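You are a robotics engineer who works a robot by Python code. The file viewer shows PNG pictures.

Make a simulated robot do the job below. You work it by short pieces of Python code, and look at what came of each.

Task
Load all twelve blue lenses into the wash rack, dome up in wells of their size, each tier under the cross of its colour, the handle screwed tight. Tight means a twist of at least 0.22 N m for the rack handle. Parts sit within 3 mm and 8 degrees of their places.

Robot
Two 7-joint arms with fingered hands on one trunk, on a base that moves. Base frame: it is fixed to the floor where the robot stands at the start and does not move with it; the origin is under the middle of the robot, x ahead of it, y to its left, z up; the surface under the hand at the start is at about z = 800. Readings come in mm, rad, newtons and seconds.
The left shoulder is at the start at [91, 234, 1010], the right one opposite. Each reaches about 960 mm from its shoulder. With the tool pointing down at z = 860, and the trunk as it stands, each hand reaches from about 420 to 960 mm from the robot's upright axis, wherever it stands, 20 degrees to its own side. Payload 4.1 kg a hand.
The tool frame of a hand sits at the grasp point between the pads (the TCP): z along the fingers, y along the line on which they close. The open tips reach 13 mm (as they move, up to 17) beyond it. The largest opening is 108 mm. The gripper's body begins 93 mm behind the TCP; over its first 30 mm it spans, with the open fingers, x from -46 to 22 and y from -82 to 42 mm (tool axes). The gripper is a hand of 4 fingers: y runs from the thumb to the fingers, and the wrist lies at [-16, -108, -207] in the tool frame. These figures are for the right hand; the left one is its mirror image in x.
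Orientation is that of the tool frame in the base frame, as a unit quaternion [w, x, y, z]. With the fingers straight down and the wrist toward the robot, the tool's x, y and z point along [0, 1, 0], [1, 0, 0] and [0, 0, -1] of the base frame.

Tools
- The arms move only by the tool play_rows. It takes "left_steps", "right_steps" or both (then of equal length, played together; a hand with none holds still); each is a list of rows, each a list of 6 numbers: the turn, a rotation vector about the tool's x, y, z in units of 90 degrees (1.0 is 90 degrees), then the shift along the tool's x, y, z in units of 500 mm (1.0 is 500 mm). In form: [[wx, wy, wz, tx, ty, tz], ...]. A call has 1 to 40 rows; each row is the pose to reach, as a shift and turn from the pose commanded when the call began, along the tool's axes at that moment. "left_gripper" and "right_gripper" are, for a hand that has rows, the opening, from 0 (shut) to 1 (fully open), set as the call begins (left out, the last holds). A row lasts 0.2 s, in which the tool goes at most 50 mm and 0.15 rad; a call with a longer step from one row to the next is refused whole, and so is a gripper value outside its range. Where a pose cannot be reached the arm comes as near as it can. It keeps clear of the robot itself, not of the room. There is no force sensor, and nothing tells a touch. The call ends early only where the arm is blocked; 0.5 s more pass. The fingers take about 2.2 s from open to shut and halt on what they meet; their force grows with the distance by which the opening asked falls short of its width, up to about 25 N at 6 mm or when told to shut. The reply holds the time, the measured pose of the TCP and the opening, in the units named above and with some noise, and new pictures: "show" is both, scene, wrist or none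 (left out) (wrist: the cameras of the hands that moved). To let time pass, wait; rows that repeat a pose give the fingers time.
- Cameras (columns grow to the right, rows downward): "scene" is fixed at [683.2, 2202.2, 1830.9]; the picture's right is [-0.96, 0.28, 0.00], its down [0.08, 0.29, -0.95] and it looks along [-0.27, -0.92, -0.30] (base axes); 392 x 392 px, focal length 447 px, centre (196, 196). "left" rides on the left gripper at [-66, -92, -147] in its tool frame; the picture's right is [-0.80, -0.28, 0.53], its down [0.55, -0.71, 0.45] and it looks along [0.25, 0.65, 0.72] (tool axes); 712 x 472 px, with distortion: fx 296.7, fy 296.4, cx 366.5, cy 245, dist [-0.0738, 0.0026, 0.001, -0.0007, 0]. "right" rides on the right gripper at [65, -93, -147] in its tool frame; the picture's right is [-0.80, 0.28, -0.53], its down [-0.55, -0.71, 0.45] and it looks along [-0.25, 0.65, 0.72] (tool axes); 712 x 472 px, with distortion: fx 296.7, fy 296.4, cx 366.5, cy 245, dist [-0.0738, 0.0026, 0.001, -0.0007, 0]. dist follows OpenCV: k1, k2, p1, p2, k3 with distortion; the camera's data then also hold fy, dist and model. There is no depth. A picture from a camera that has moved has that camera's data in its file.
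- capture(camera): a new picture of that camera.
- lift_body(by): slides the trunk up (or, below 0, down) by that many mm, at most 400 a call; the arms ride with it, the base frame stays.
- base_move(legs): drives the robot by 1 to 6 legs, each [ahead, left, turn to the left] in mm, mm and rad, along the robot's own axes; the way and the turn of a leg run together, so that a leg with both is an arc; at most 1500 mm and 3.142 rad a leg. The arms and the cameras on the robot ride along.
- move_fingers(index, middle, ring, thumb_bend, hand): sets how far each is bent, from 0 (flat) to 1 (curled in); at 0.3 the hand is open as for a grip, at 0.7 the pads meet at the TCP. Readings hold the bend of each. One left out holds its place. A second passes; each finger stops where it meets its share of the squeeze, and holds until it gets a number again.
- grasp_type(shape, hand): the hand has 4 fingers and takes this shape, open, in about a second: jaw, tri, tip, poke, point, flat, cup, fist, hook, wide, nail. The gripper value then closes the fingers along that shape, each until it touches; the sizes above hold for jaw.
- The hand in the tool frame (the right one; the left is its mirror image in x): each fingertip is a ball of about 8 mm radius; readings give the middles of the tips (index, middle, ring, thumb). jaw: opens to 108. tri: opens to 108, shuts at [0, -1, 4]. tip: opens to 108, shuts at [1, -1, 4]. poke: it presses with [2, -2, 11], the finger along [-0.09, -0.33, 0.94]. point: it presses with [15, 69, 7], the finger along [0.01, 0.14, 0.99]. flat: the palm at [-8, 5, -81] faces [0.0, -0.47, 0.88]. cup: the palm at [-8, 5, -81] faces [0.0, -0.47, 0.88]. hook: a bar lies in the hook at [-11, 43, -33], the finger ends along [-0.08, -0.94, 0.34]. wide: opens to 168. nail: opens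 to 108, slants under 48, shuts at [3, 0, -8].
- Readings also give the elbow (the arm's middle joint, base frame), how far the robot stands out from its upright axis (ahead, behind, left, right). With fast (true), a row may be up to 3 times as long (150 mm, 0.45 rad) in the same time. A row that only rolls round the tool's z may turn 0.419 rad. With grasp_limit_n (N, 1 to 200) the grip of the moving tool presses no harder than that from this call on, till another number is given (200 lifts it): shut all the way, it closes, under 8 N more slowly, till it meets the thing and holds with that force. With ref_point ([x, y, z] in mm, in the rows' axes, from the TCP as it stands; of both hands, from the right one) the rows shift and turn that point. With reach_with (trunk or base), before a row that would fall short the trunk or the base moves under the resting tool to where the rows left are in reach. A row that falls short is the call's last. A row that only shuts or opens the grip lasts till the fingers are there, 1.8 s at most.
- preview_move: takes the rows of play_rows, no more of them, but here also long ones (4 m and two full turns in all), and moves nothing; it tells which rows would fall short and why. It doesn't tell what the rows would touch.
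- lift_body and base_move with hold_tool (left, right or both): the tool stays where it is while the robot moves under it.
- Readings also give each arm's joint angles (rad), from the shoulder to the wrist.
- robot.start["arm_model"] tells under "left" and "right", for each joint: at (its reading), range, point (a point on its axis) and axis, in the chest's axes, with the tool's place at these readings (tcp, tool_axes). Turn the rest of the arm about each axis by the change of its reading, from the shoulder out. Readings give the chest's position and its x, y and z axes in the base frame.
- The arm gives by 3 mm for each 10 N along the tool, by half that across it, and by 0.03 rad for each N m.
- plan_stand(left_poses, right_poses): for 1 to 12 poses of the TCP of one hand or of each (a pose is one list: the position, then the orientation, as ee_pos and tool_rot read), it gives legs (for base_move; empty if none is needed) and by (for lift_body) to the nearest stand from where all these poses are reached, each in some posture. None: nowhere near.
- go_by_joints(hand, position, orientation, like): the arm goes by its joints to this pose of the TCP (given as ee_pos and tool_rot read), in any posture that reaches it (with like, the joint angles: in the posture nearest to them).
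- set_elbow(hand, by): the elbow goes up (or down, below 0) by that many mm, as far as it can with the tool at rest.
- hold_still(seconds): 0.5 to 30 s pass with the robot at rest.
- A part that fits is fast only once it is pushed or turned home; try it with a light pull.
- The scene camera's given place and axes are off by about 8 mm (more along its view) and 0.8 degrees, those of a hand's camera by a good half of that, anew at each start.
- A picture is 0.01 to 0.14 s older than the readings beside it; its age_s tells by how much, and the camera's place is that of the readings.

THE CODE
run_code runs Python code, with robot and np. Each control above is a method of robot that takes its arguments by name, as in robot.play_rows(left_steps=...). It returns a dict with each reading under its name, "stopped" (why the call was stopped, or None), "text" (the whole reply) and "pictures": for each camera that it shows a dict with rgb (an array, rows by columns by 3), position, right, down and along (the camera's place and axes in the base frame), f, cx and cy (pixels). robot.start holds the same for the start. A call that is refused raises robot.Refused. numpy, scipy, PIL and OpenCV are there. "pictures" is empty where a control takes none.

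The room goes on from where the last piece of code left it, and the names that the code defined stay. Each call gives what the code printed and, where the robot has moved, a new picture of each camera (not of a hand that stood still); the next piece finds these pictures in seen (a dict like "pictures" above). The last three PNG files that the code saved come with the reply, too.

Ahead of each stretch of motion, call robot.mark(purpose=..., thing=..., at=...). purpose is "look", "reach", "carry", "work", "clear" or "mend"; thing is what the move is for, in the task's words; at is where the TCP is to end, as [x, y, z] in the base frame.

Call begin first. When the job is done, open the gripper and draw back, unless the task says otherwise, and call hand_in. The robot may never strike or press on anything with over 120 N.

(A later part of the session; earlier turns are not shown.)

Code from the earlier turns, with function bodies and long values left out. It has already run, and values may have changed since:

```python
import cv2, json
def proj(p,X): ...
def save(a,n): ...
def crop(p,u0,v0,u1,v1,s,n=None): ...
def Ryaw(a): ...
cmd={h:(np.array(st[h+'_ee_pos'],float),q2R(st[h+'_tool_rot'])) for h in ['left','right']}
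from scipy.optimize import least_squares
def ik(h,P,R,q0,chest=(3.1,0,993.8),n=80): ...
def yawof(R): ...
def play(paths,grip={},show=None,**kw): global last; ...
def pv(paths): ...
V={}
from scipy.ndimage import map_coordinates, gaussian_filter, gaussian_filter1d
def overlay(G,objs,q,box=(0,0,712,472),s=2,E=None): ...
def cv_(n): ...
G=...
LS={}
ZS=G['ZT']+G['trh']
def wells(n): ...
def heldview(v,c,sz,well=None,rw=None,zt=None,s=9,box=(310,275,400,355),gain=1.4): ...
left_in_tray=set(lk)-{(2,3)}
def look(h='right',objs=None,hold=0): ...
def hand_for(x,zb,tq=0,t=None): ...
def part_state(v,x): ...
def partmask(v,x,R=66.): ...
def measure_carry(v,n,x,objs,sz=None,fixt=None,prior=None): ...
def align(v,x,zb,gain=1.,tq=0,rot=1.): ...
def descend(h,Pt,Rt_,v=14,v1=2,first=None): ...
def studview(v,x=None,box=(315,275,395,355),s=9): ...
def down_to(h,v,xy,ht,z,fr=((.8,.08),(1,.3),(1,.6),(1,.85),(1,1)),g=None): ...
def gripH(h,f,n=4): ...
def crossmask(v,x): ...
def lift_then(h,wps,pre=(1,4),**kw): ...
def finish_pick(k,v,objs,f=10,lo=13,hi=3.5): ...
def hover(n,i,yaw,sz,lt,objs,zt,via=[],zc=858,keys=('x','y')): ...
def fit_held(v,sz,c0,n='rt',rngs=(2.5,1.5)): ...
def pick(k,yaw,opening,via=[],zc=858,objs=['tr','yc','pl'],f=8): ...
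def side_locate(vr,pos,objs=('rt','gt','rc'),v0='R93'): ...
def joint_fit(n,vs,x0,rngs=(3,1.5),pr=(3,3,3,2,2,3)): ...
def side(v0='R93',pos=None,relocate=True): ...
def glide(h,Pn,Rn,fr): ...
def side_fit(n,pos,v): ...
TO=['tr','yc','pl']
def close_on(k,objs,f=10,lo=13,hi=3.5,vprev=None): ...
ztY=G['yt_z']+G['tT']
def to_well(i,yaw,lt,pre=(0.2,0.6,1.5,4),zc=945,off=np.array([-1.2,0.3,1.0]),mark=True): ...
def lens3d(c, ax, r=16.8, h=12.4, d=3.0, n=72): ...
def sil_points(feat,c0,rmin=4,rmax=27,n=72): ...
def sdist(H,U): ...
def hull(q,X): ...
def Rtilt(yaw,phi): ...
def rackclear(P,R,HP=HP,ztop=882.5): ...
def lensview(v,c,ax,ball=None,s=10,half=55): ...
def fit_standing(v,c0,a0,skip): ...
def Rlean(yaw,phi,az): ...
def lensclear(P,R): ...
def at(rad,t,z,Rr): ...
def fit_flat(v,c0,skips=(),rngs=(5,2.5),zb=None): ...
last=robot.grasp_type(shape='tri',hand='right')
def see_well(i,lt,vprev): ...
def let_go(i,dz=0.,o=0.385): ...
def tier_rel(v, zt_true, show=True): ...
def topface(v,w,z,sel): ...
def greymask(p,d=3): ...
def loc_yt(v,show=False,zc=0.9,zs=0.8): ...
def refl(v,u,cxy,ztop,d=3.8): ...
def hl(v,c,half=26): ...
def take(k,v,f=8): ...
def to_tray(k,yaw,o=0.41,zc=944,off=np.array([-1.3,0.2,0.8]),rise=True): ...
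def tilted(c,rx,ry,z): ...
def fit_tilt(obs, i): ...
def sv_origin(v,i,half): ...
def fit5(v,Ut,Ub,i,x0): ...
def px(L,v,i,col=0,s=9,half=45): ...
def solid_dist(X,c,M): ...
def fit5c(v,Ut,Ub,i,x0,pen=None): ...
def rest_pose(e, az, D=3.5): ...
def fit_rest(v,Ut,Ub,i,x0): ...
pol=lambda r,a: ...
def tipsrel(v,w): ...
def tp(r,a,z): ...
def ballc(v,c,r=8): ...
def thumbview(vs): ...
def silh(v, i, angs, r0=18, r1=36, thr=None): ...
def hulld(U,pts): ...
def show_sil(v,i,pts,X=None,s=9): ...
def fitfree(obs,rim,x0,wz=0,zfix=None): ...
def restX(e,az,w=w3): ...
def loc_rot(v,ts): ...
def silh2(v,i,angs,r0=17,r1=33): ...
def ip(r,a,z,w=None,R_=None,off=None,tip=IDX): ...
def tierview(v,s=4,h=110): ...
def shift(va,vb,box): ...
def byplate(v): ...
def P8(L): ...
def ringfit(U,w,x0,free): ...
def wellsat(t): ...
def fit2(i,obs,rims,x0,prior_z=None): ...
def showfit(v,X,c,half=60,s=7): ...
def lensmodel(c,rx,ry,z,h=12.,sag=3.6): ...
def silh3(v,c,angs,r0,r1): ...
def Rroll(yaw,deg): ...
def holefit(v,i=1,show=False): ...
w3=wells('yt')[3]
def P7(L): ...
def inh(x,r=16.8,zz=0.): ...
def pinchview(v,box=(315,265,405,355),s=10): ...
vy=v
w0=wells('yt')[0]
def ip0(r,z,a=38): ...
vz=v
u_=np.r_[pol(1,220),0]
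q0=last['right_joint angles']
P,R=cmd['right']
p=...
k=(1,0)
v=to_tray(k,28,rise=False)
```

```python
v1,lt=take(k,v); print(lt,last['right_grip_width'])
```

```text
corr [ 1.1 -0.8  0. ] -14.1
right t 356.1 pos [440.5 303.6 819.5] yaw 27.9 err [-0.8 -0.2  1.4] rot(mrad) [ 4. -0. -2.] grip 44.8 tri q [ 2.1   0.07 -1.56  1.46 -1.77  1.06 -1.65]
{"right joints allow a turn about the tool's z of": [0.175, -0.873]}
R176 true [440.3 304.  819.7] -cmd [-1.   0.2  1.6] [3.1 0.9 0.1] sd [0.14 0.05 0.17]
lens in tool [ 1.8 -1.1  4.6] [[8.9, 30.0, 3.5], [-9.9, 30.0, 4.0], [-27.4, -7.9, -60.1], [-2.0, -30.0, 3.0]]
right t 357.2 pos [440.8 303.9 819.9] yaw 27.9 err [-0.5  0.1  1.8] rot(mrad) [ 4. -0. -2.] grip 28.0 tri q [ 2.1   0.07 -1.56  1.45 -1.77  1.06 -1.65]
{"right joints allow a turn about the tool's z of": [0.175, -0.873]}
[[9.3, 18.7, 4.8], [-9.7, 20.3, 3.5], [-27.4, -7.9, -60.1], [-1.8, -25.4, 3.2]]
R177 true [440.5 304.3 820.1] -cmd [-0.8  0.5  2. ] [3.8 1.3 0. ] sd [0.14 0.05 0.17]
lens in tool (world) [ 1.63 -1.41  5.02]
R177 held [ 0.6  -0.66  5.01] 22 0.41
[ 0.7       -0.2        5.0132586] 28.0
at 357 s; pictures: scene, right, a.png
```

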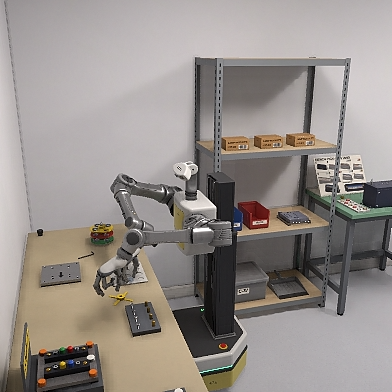

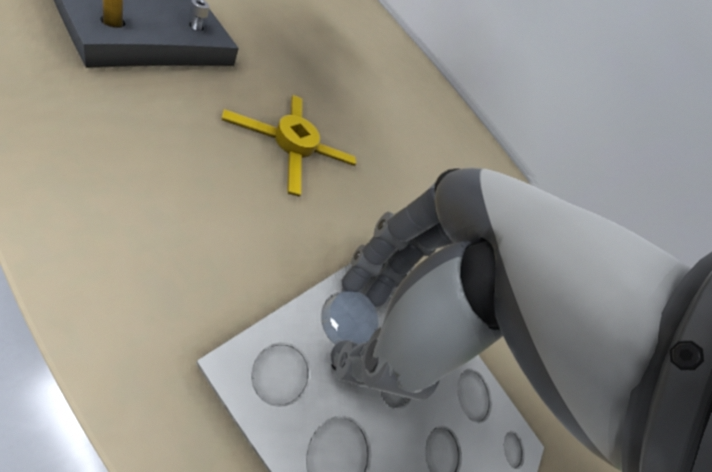

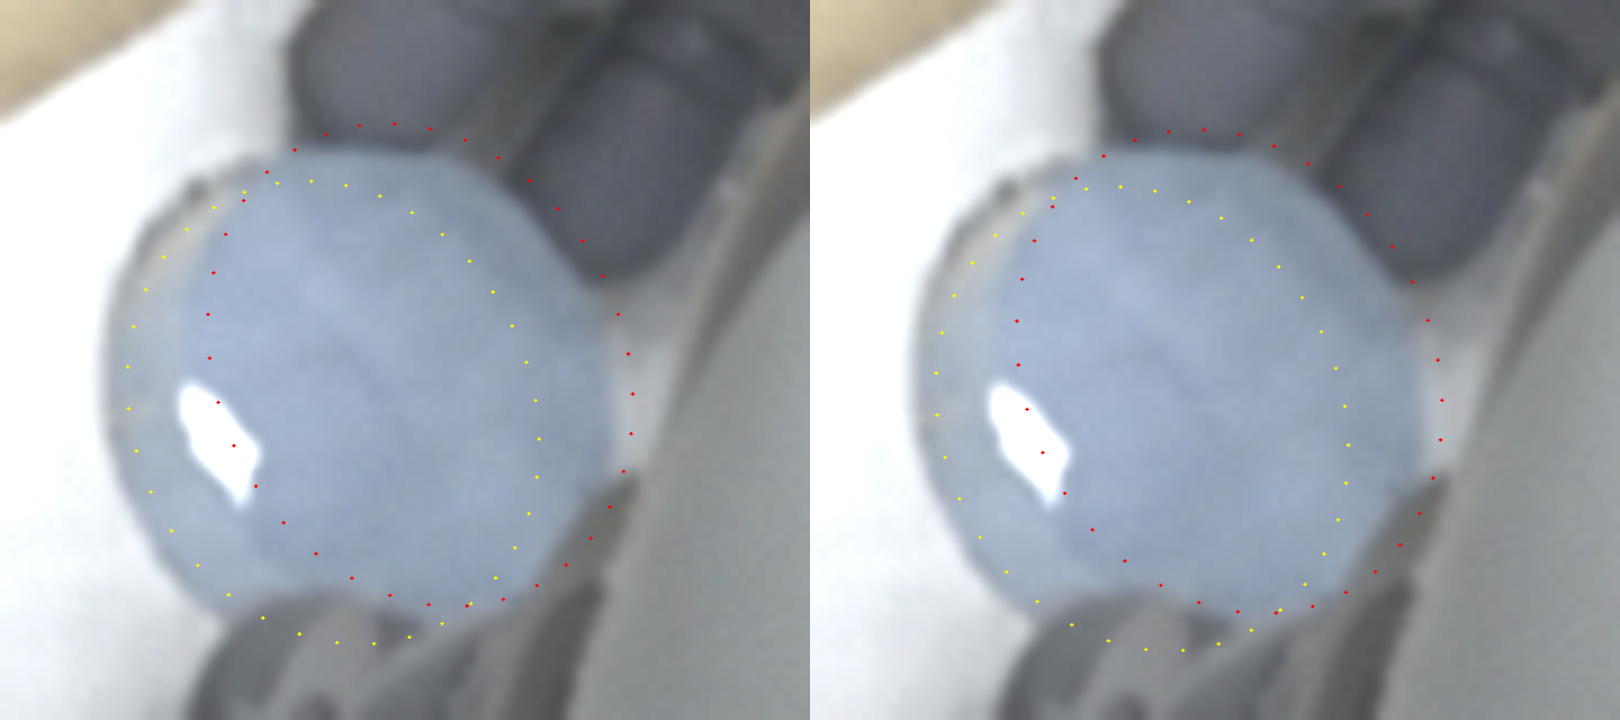

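```python
P,R=cmd['right']; w1=wells('yt')[1]
robot.mark(purpose='carry',thing='blue lens',at=list(np.round(np.r_[w1,ztY+15],1)))
play({'right':[(P+[0,0,z],R) for z in (0.3,0.9,2.5,6,11)]})
v2=look(objs=TO); print(last['right_fingertips'],last['right_grip_width'])
lt=np.array([1.6,-0.8,5.0]); save(np.hstack([heldview(v1,lt,'l'),heldview(v2,lt,'l')]),'a.png')
```

```text
right t 358.9 pos [439.8 305.  830. ] yaw 27.9 err [-1.5  1.2  0.9] rot(mrad) [ 4. -0. -2.] grip 27.1 tri q [ 2.11  0.08 -1.55  1.45 -1.76  1.07 -1.66]
{"right joints allow a turn about the tool's z of": [0.175, -0.873]}
R178 true [439.9 305.3 829.7] -cmd [-1.4  1.5  0.6] [ 2.8 -1.3  0.2] sd [0.15 0.05 0.18]
[[10.5, 20.1, 3.8], [-8.7, 19.5, 4.5], [-27.1, -6.1, -69.4], [-2.0, -24.0, 3.6]] 27.1
at 359 s; pictures: scene, right, a.png
```

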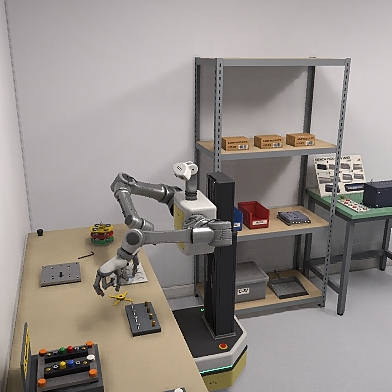

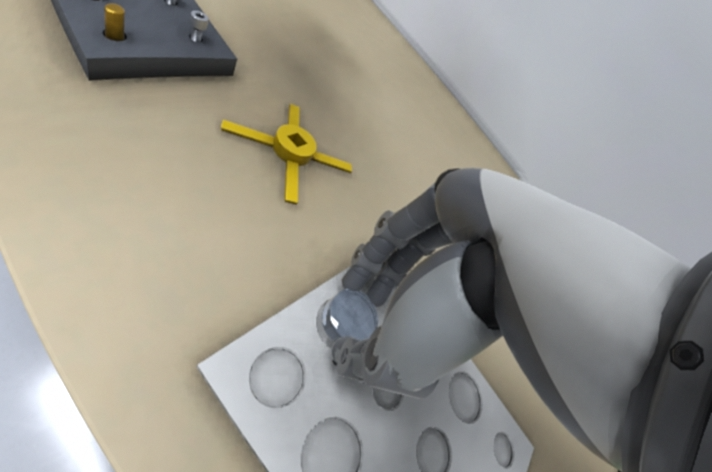

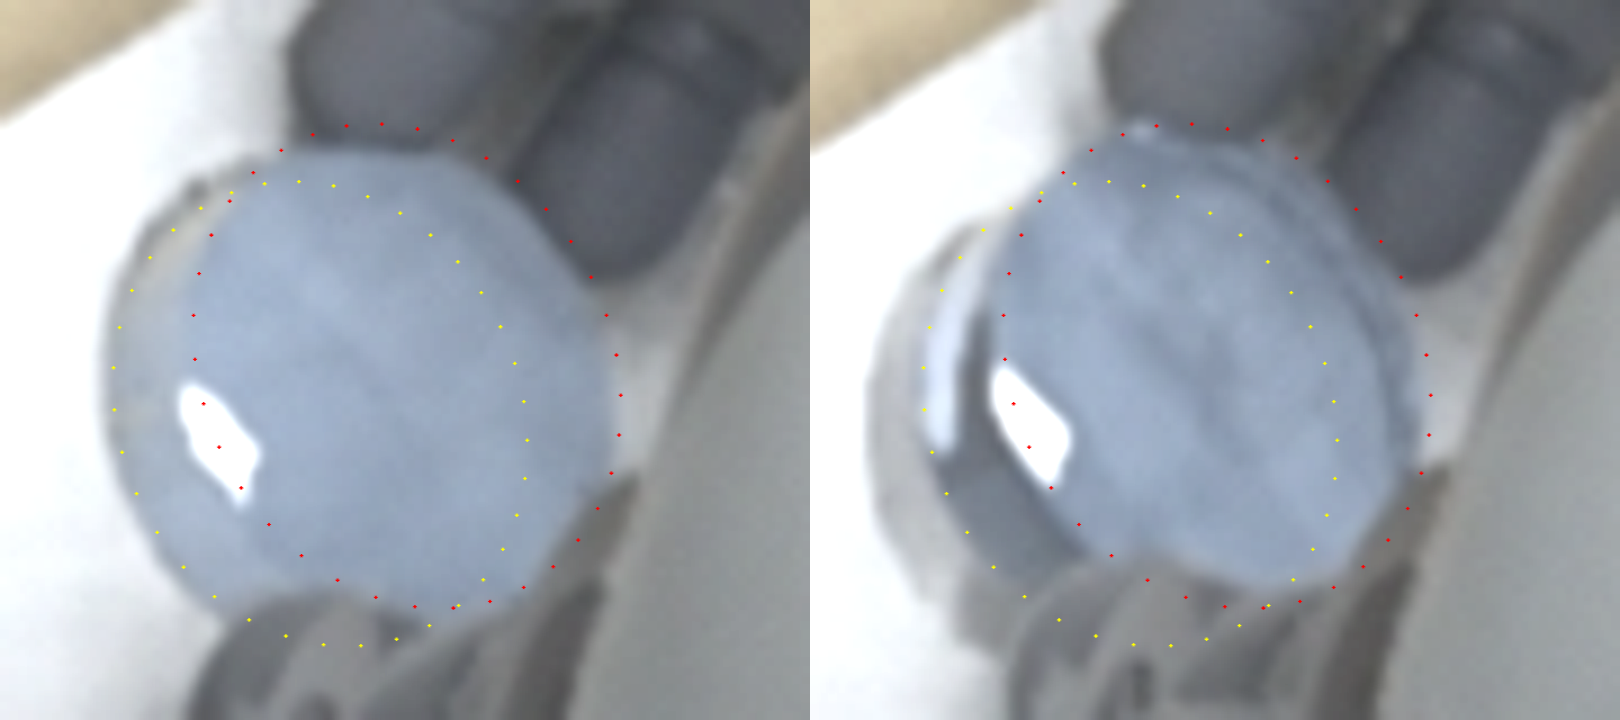

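```python
ks=['R110','R111','R112','R117','R118','R142','R143',v1,v2]
ims=[]
for k_ in ks:
    if k_ in V:
        im=heldview(k_,lt,'l'); ims.append(cv2.putText(cv2.resize(im,None,fx=.75,fy=.75),k_+' '+str(np.round(V[k_]['tips'][[0,1,3],1],1)),(5,25),0,.8,(255,0,0),2))
while len(ims)%3: ims.append(ims[0]*0)
save(np.vstack([np.hstack(ims[i:i+3]) for i in range(0,len(ims),3)]),'a.png')
```

```text
at 359 s; pictures: a.png
```

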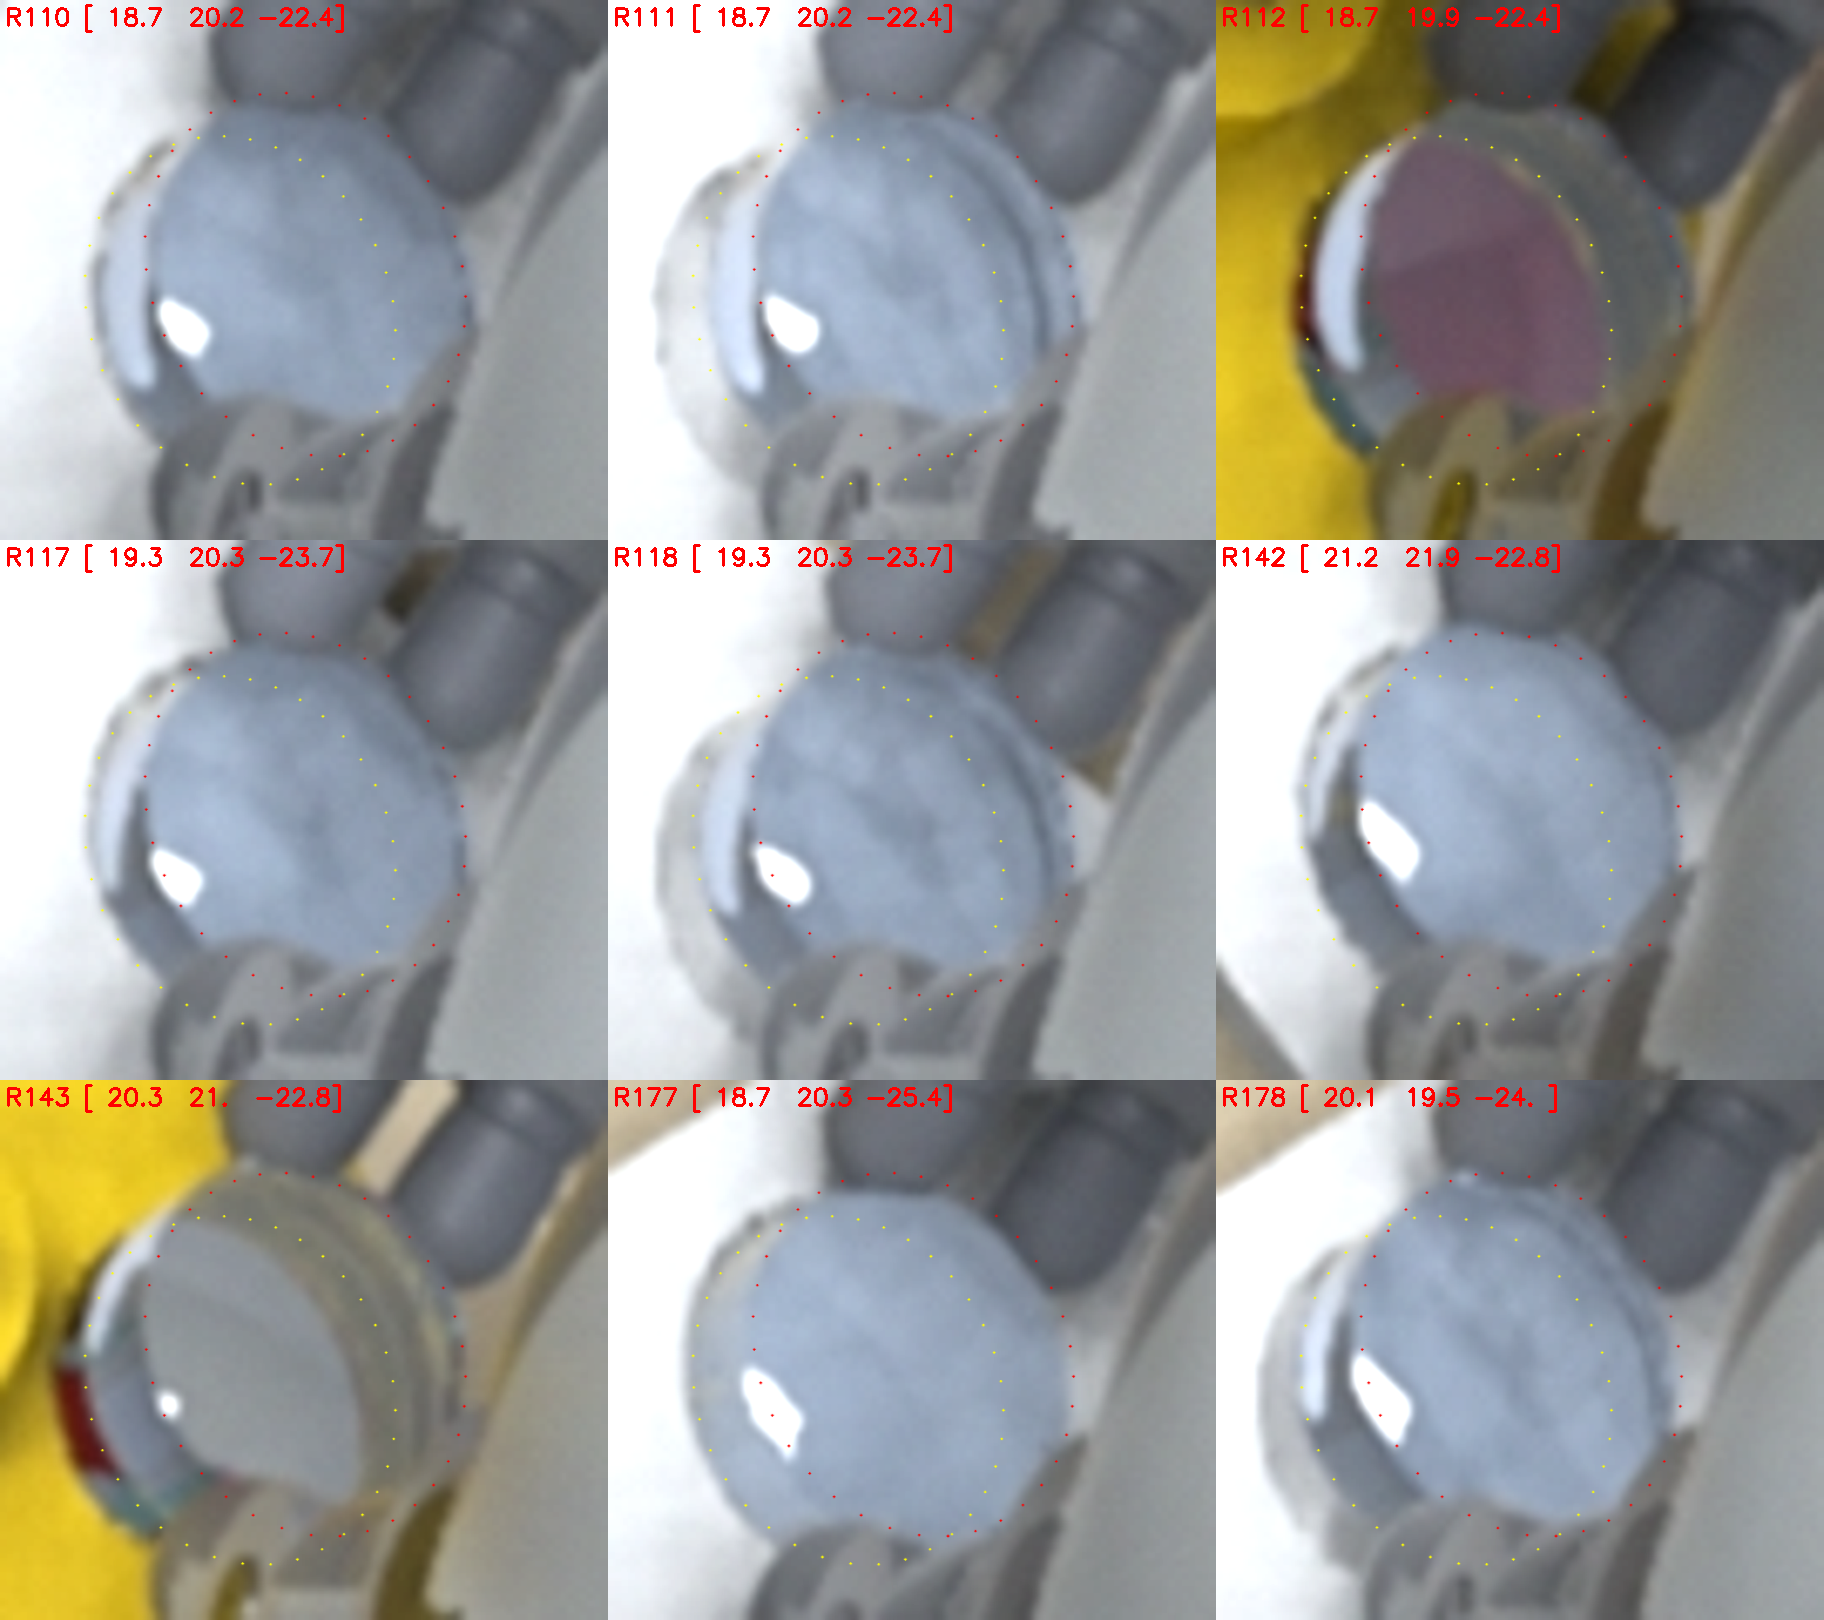

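```python
lt=np.array([1.6,-0.6,5.0])
w=to_well(1,20,lt,pre=(5,),off=np.array([-0.6,0.3,1.0]),mark=False)
v3,lt2=see_well(1,lt,v2); print(last['right_grip_width'])
```

```text
[(441, 304, 834), (441, 304, 842), (442, 301, 855), (444, 285, 867), (447, 259, 875), (451, 227, 884), (455, 189, 895), (460, 150, 907), (465, 111, 918), (470, 72, 929), (475, 32, 939), (480, -8, 944), (484, -48, 945), (489, -84, 945), (493, -115, 945), (496, -141, 945), (499, -163, 942), (499, -170, 927), (499, -170, 914), (499, -170, 906), (499, -170, 903)]
21 rows OK
right t 363.3 pos [ 498.7 -169.4  902.8] yaw 20.0 err [-0.8  0.9  0.1] rot(mrad) [0. 0. 1.] grip 26.0 tri q [ 1.91  1.41 -1.61  2.2  -1.67  0.99 -2.2 ]
{"right joints allow a turn about the tool's z of": [5.76, -0.349]}
R179 true [ 499.9 -168.9  903.1] -cmd [0.4 1.4 0.4] [5.  3.2 0.1] 53
R179 held [ 2.45 -0.41  5.  ] 29 0.19
lens-well [1.   1.17 6.5 ] [[10.5, 20.1, 3.8], [-8.8, 19.1, 3.8], [-26.4, -4.8, -70.8], [-2.0, -24.0, 3.6]]
26.0
at 363 s; pictures: scene, right, a.png, b.png
```

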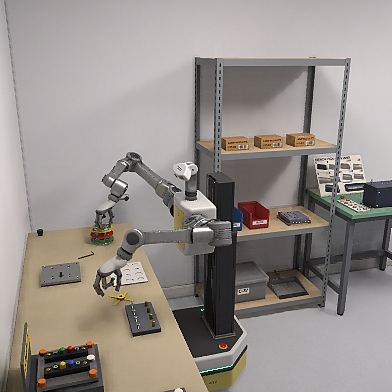

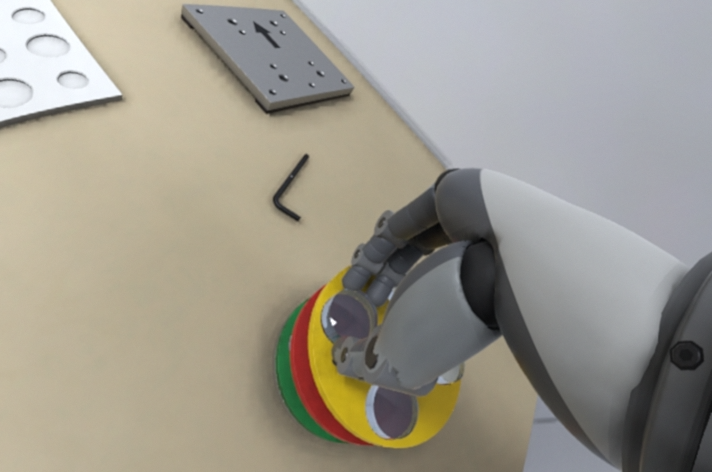

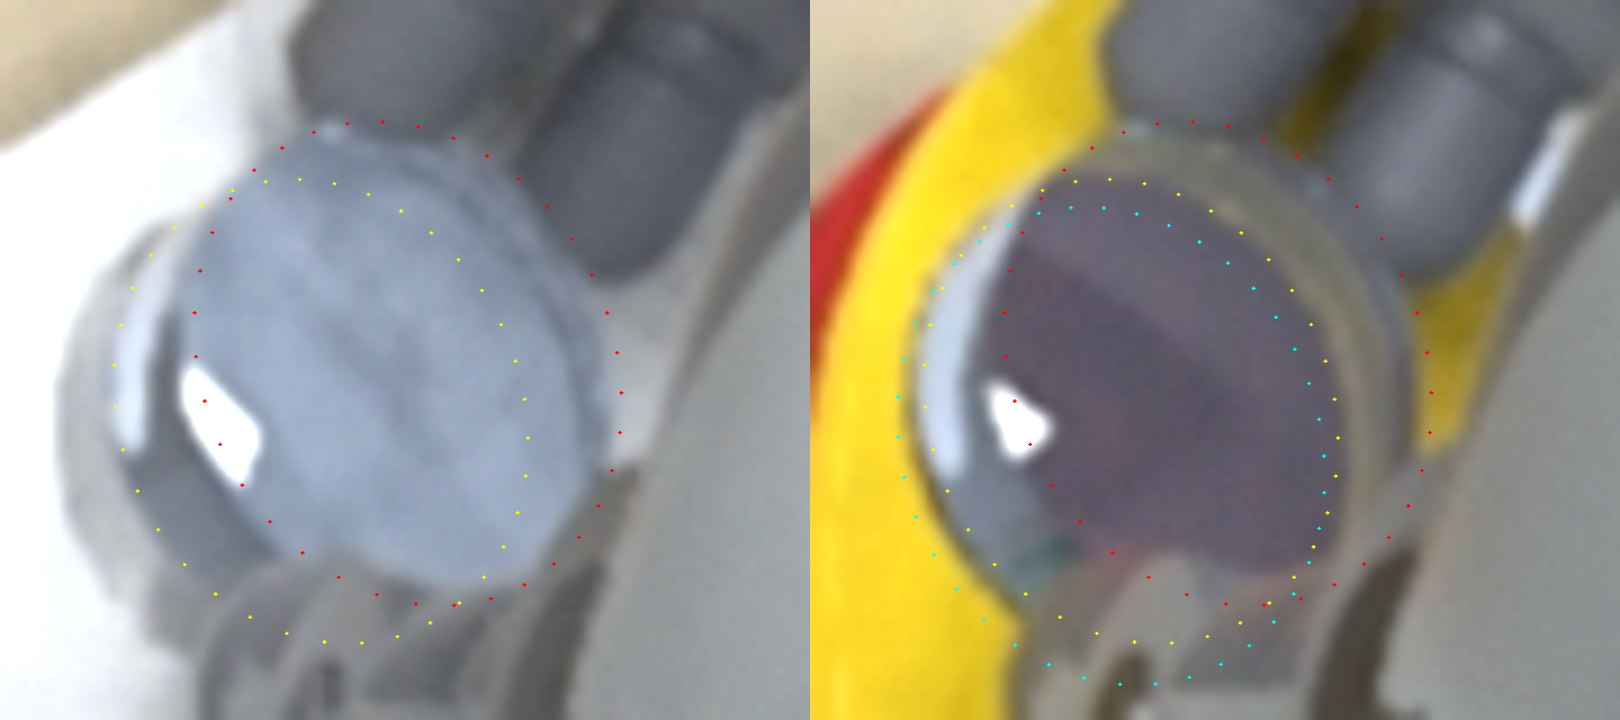

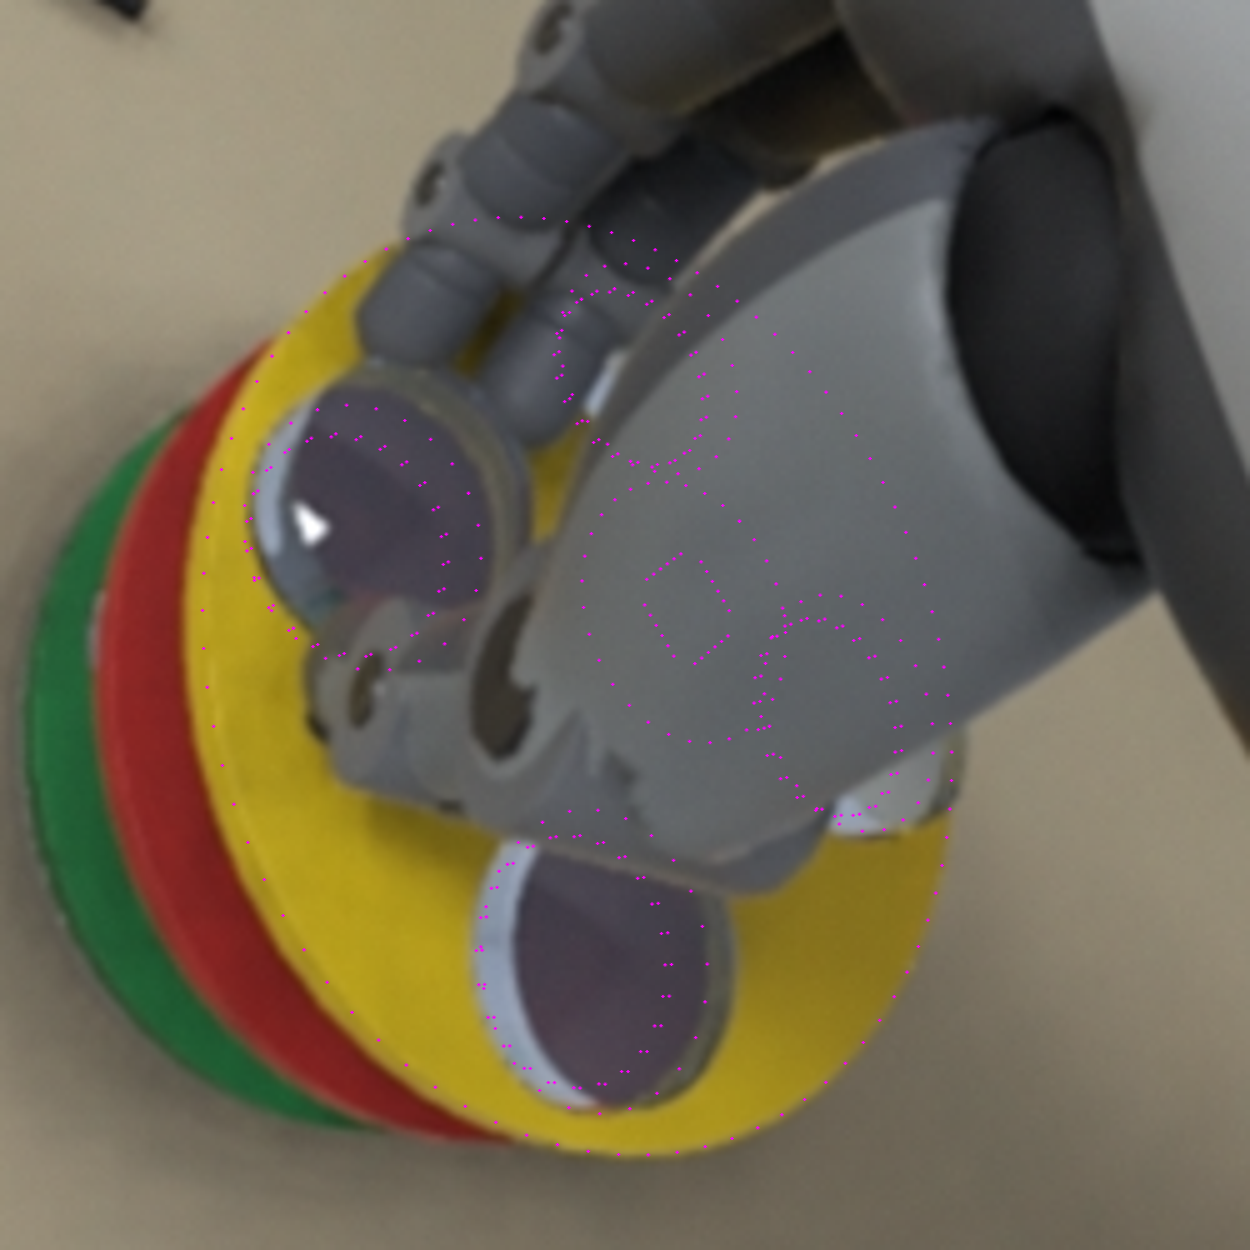

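```python
def rimfit(v,i,angs,r=17.3):
    q=cv_(v); w=wells('yt')[i]; img=V[v]['rgb'].astype(float); U=[]
    for a in angs:
        s=np.arange(r-3,r+2.6,.05); S=proj(q,np.c_[w+s[:,None]*pol(1,a),np.full(len(s),ztY)])
        pr=np.stack([map_coordinates(img[:,:,k],[S[:,1],S[:,0]],order=1) for k in range(3)],-1)
        y=gaussian_filter1d((pr[:,0]+pr[:,1])/2-pr[:,2],3); hi=np.median(y[-12:]); lo=y.min(); k=len(y)-1-np.argmax(y[::-1]<(hi+max(lo,-10))/2); U.append(s[k])
    U=np.array(U); A=np.c_[np.cos(np.radians(angs)),np.sin(np.radians(angs))]; x=np.linalg.lstsq(A,U-r,rcond=None)[0]; tang=pol(1,G['yt_t']+45+90*i+90)
    x1=np.linalg.lstsq((A@tang)[:,None],U-r,rcond=None)[0][0]
    print('well',i,'r',U.round(1),'shift',x.round(2),'turn only %.2f deg'%np.degrees(x1/42.5)); return x
for v_ in (vy,v3):
    rimfit(v_,2,np.arange(90,231,14)); rimfit(v_,1,np.arange(100,190,10) if v_==v3 else np.arange(0,360,30))
save(np.clip(crop(V[v3],305,270,405,360,14)*1.6,0,255).astype(np.uint8),'a.png')
byplate(v3); byplate(vy)
```

```text
well 2 r [17.8 17.8 18.  17.8 17.8 17.8 17.7 17.7 17.6 17.4 17.4] shift [-0.39  0.37] turn only -0.73 deg
well 1 r [17.3 17.5 17.8 17.7 17.4 17.1 16.3 16.3 16.  15.7 15.4 16.3] shift [0.22 1.03] turn only -0.94 deg
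well 2 r [18.6 18.7 18.7 18.7 18.6 18.4 18.2 18.  17.6 17.1 17.4] shift [-0.8   1.12] turn only -1.88 deg
well 1 r [18.  17.5 17.1 16.7 16.4 16.  16.1 16.  15.8] shift [1.64 0.73] turn only -2.61 deg
R179 by plate [-0.   0.9  1. ] [-0.3  0.9  2.3]
R171 by plate [-0.3  0.1  1.5] [ 1.3 -3.5 -0.7]
at 363 s; pictures: a.png
```

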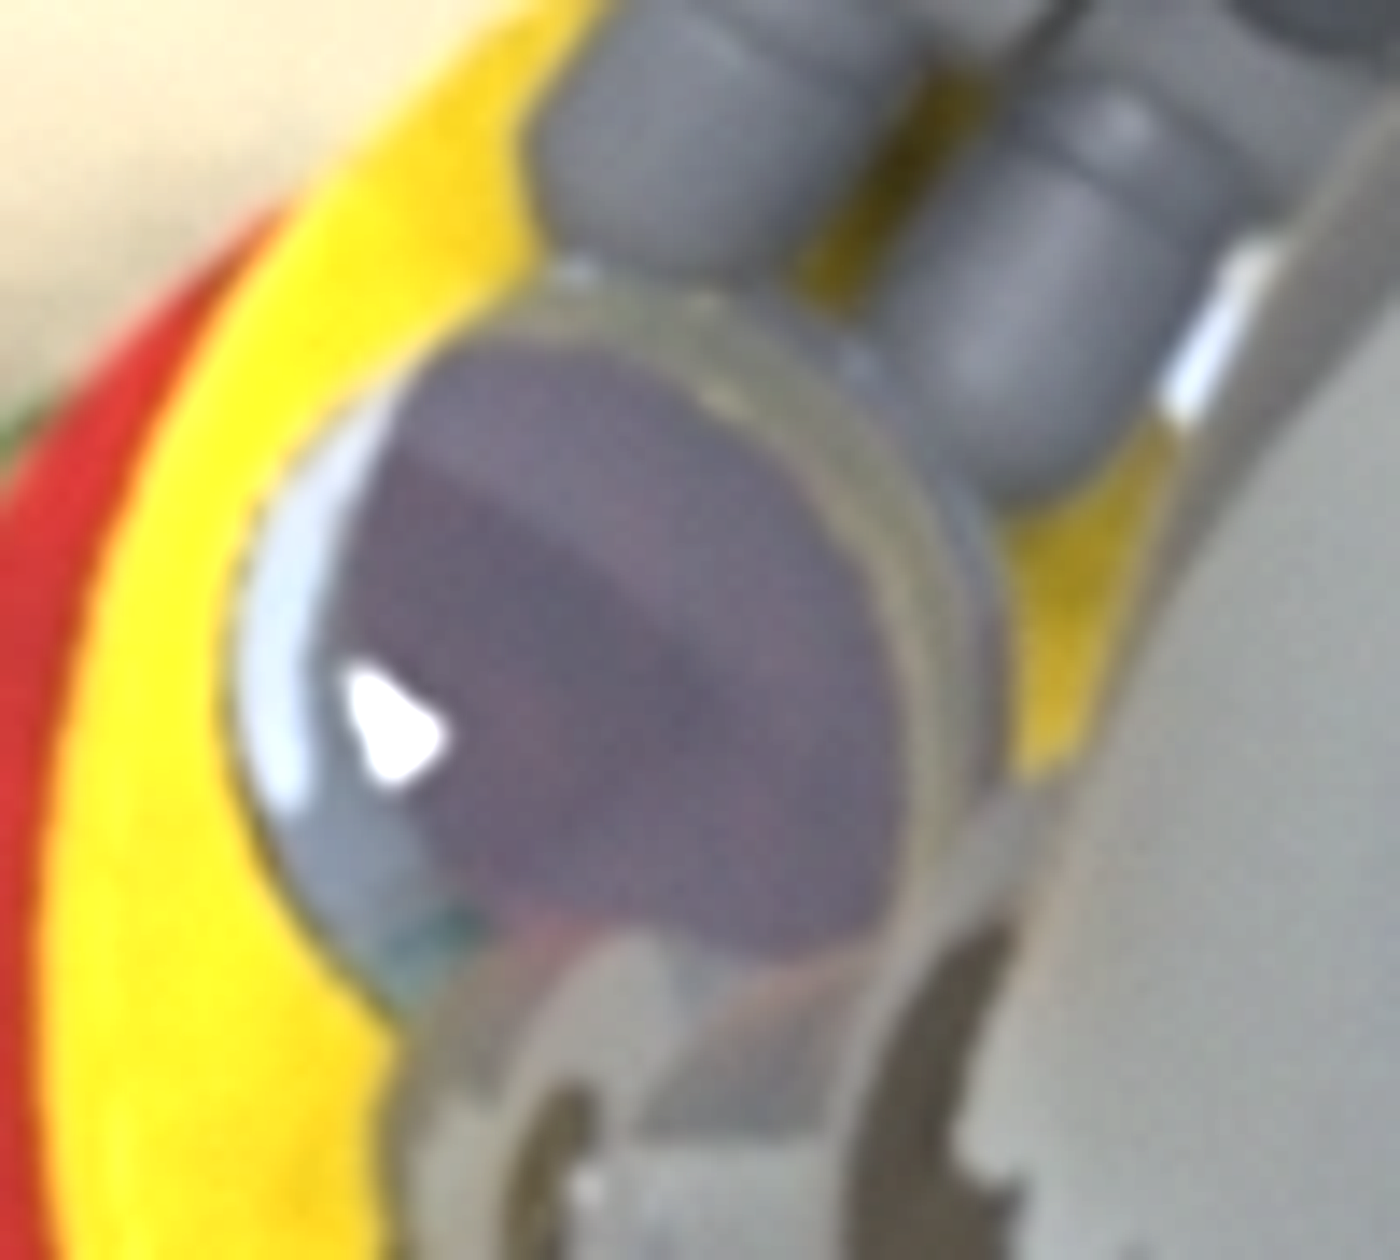

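```python
G['yt_t']=-16.6; loc_yt(v3); rimfit(v3,2,np.arange(90,231,14)); rimfit(v3,1,np.arange(140,190,10)); w1=wells('yt')[1]
p=V[v3]; q=cv_(v3)
def P14(L): return (np.array(L,float)+.5)/14-.5+[305,270]
topP=P14([(440,335),(520,285),(620,262),(830,325),(930,430),(1000,540),(1018,650),(1015,760),(395,415),(355,520),(338,620),(345,700),(410,820),(455,900)])
botP=P14([(370,390),(300,445),(255,520),(232,620),(232,720),(262,820),(320,925),(385,1000)])
for yfix in (-1.5,-.5,.5):
  for tp_ in (1.,.05):
    def f(x): return np.r_[sdist(proj(q,inh(x,x[5],12)).reshape(-1,1,2),topP),sdist(proj(q,inh(x,x[5],0)).reshape(-1,1,2),botP),(x[1]-yfix)*5,x[3:5]*tp_,(x[5]-16.6)*1]
    s=least_squares(f,[1,-1,17.5,.1,.1,16.6],diff_step=1e-2,loss='soft_l1',f_scale=.5); print(yfix,s.x.round(2),np.abs(s.fun[:22]).mean().round(2),'base-well',(p['Pt']+p['Rt']@s.x[:3]-np.r_[w1,ztY]).round(2))
save(overlay(G,['yt'],cv_(v3),(290,250,480,460),8),'b.png')
```

```text
R179 true [ 499.9 -168.9  903.1] -cmd [0.4 1.4 0.3] [4.7 3.1 0.4] 52
well 2 r [18.  18.1 18.  18.  18.  17.9 17.8 17.7 17.5 17.3 17.6] shift [-0.48  0.53] turn only -0.97 deg
well 1 r [16.8 16.6 16.6 16.6 16.5] shift [0.81 0.08] turn only -1.43 deg
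-1.5 [ 2.46 -1.5  16.72 -0.4  -0.19 16.92] 0.3 base-well [-0.93  1.29  4.15]
-1.5 [ 2.75 -1.5  16.03 -2.68 -0.68 16.69] 0.27 base-well [-1.03  1.56  4.83]
-0.5 [ 1.71 -0.5  18.56 -0.37 -0.16 17.14] 0.28 base-well [0.25 0.94 2.29]
-0.5 [ 2.02 -0.5  17.89 -2.6  -0.57 16.92] 0.26 base-well [0.15 1.22 2.97]
0.5 [ 0.97  0.5  20.41 -0.34 -0.14 17.36] 0.28 base-well [1.44 0.59 0.44]
0.5 [ 1.27  0.5  19.77 -2.48 -0.44 17.15] 0.26 base-well [1.34 0.87 1.09]
at 363 s; pictures: b.png
```

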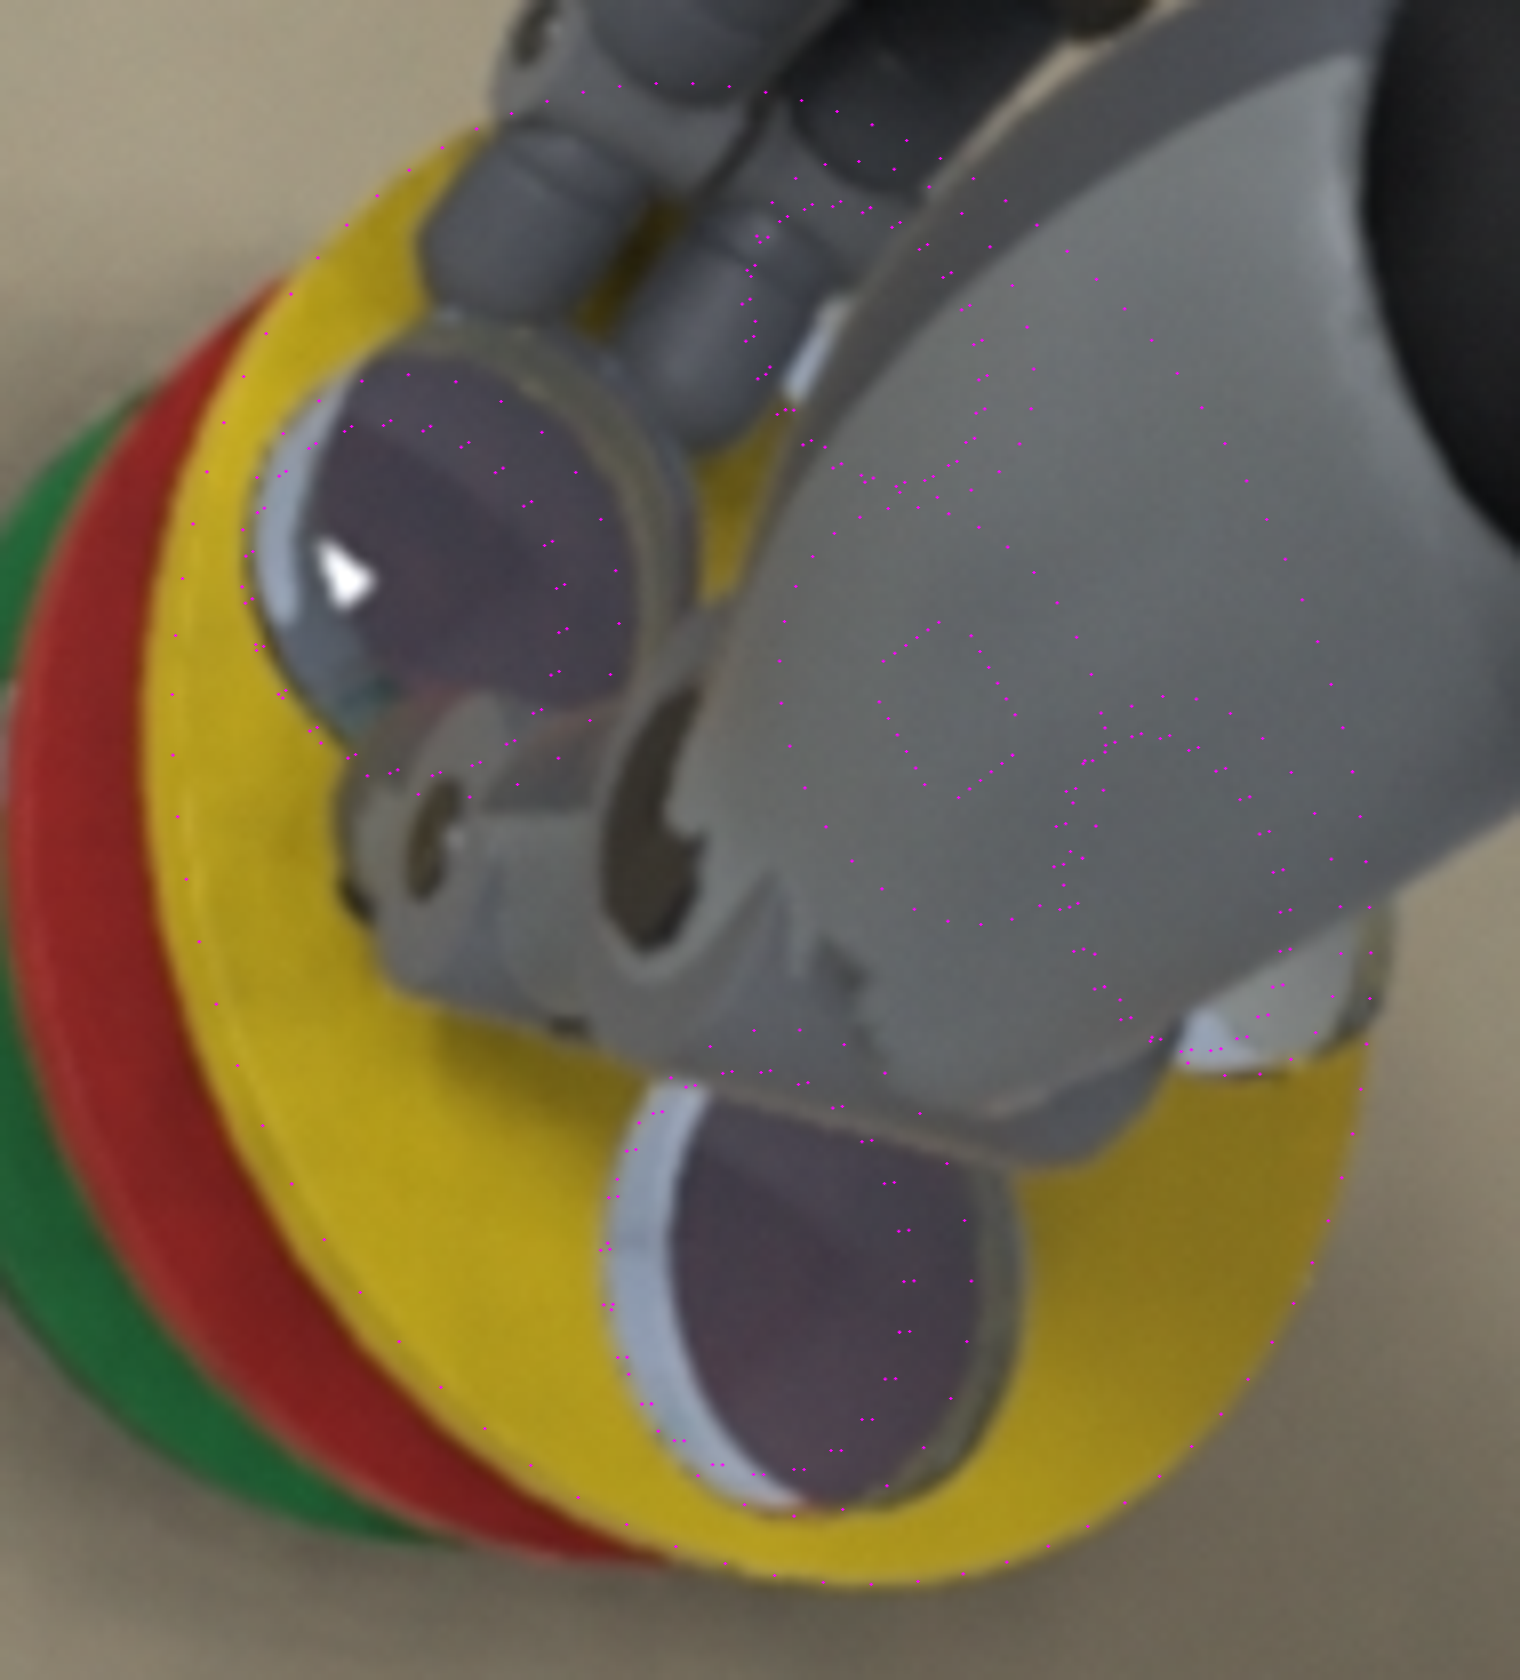

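```python
LH=np.array([2.05,-0.95,17.7]); TH=np.array([-1.,-.3]); P,R=cmd['right']; w3s=w3; w3=w1
play({'right':[(P+[0.15,-0.9,-1.2],R),(P+[0.15,-0.9,-2.3],R)]})
v=look(hold=21.5); loc_yt(v); p=V[v]; print(last['right_fingertips'],last['right_grip_width']); v4=v; byplate(v)
print('base rel. well',(p['Pt']+p['Rt']@LH-np.r_[w1,ztY]).round(2)); rimfit(v4,2,np.arange(90,231,14)); rimfit(v4,1,np.arange(90,190,10))
save(np.hstack([pinchview(u,box=(305,270,395,360)) for u in (v3,v4)]),'a.png')
```

```text
right t 363.9 pos [ 498.3 -170.   902.2] yaw 20.0 err [-1.3  1.2  1.8] rot(mrad) [0. 0. 1.] grip 26.0 tri q [ 1.91  1.41 -1.61  2.2  -1.68  0.99 -2.19]
{"right joints allow a turn about the tool's z of": [5.76, -0.349]}
R180 true [ 499.3 -169.6  901.4] -cmd [-0.3  1.6  1. ] [3.1 2.7 0.3] 54
[[10.5, 20.1, 3.8], [-8.8, 19.1, 3.8], [-26.4, -4.8, -70.8], [-2.0, -24.0, 3.6]] 26.0
R180 by plate [-0.4  1.   1.4] [0.  0.4 3.1]
base rel. well [-0.87  0.36  1.47]
well 2 r [17.7 18.1 18.1 18.  18.  17.9 17.8 17.7 17.5 17.3 17.6] shift [-0.49  0.48] turn only -0.93 deg
well 1 r [17.7 17.6 17.5 17.4 17.3 17.3 17.3 17.1 17.1 17. ] shift [0.34 0.33] turn only -0.51 deg
at 364 s; pictures: scene, a.png
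```

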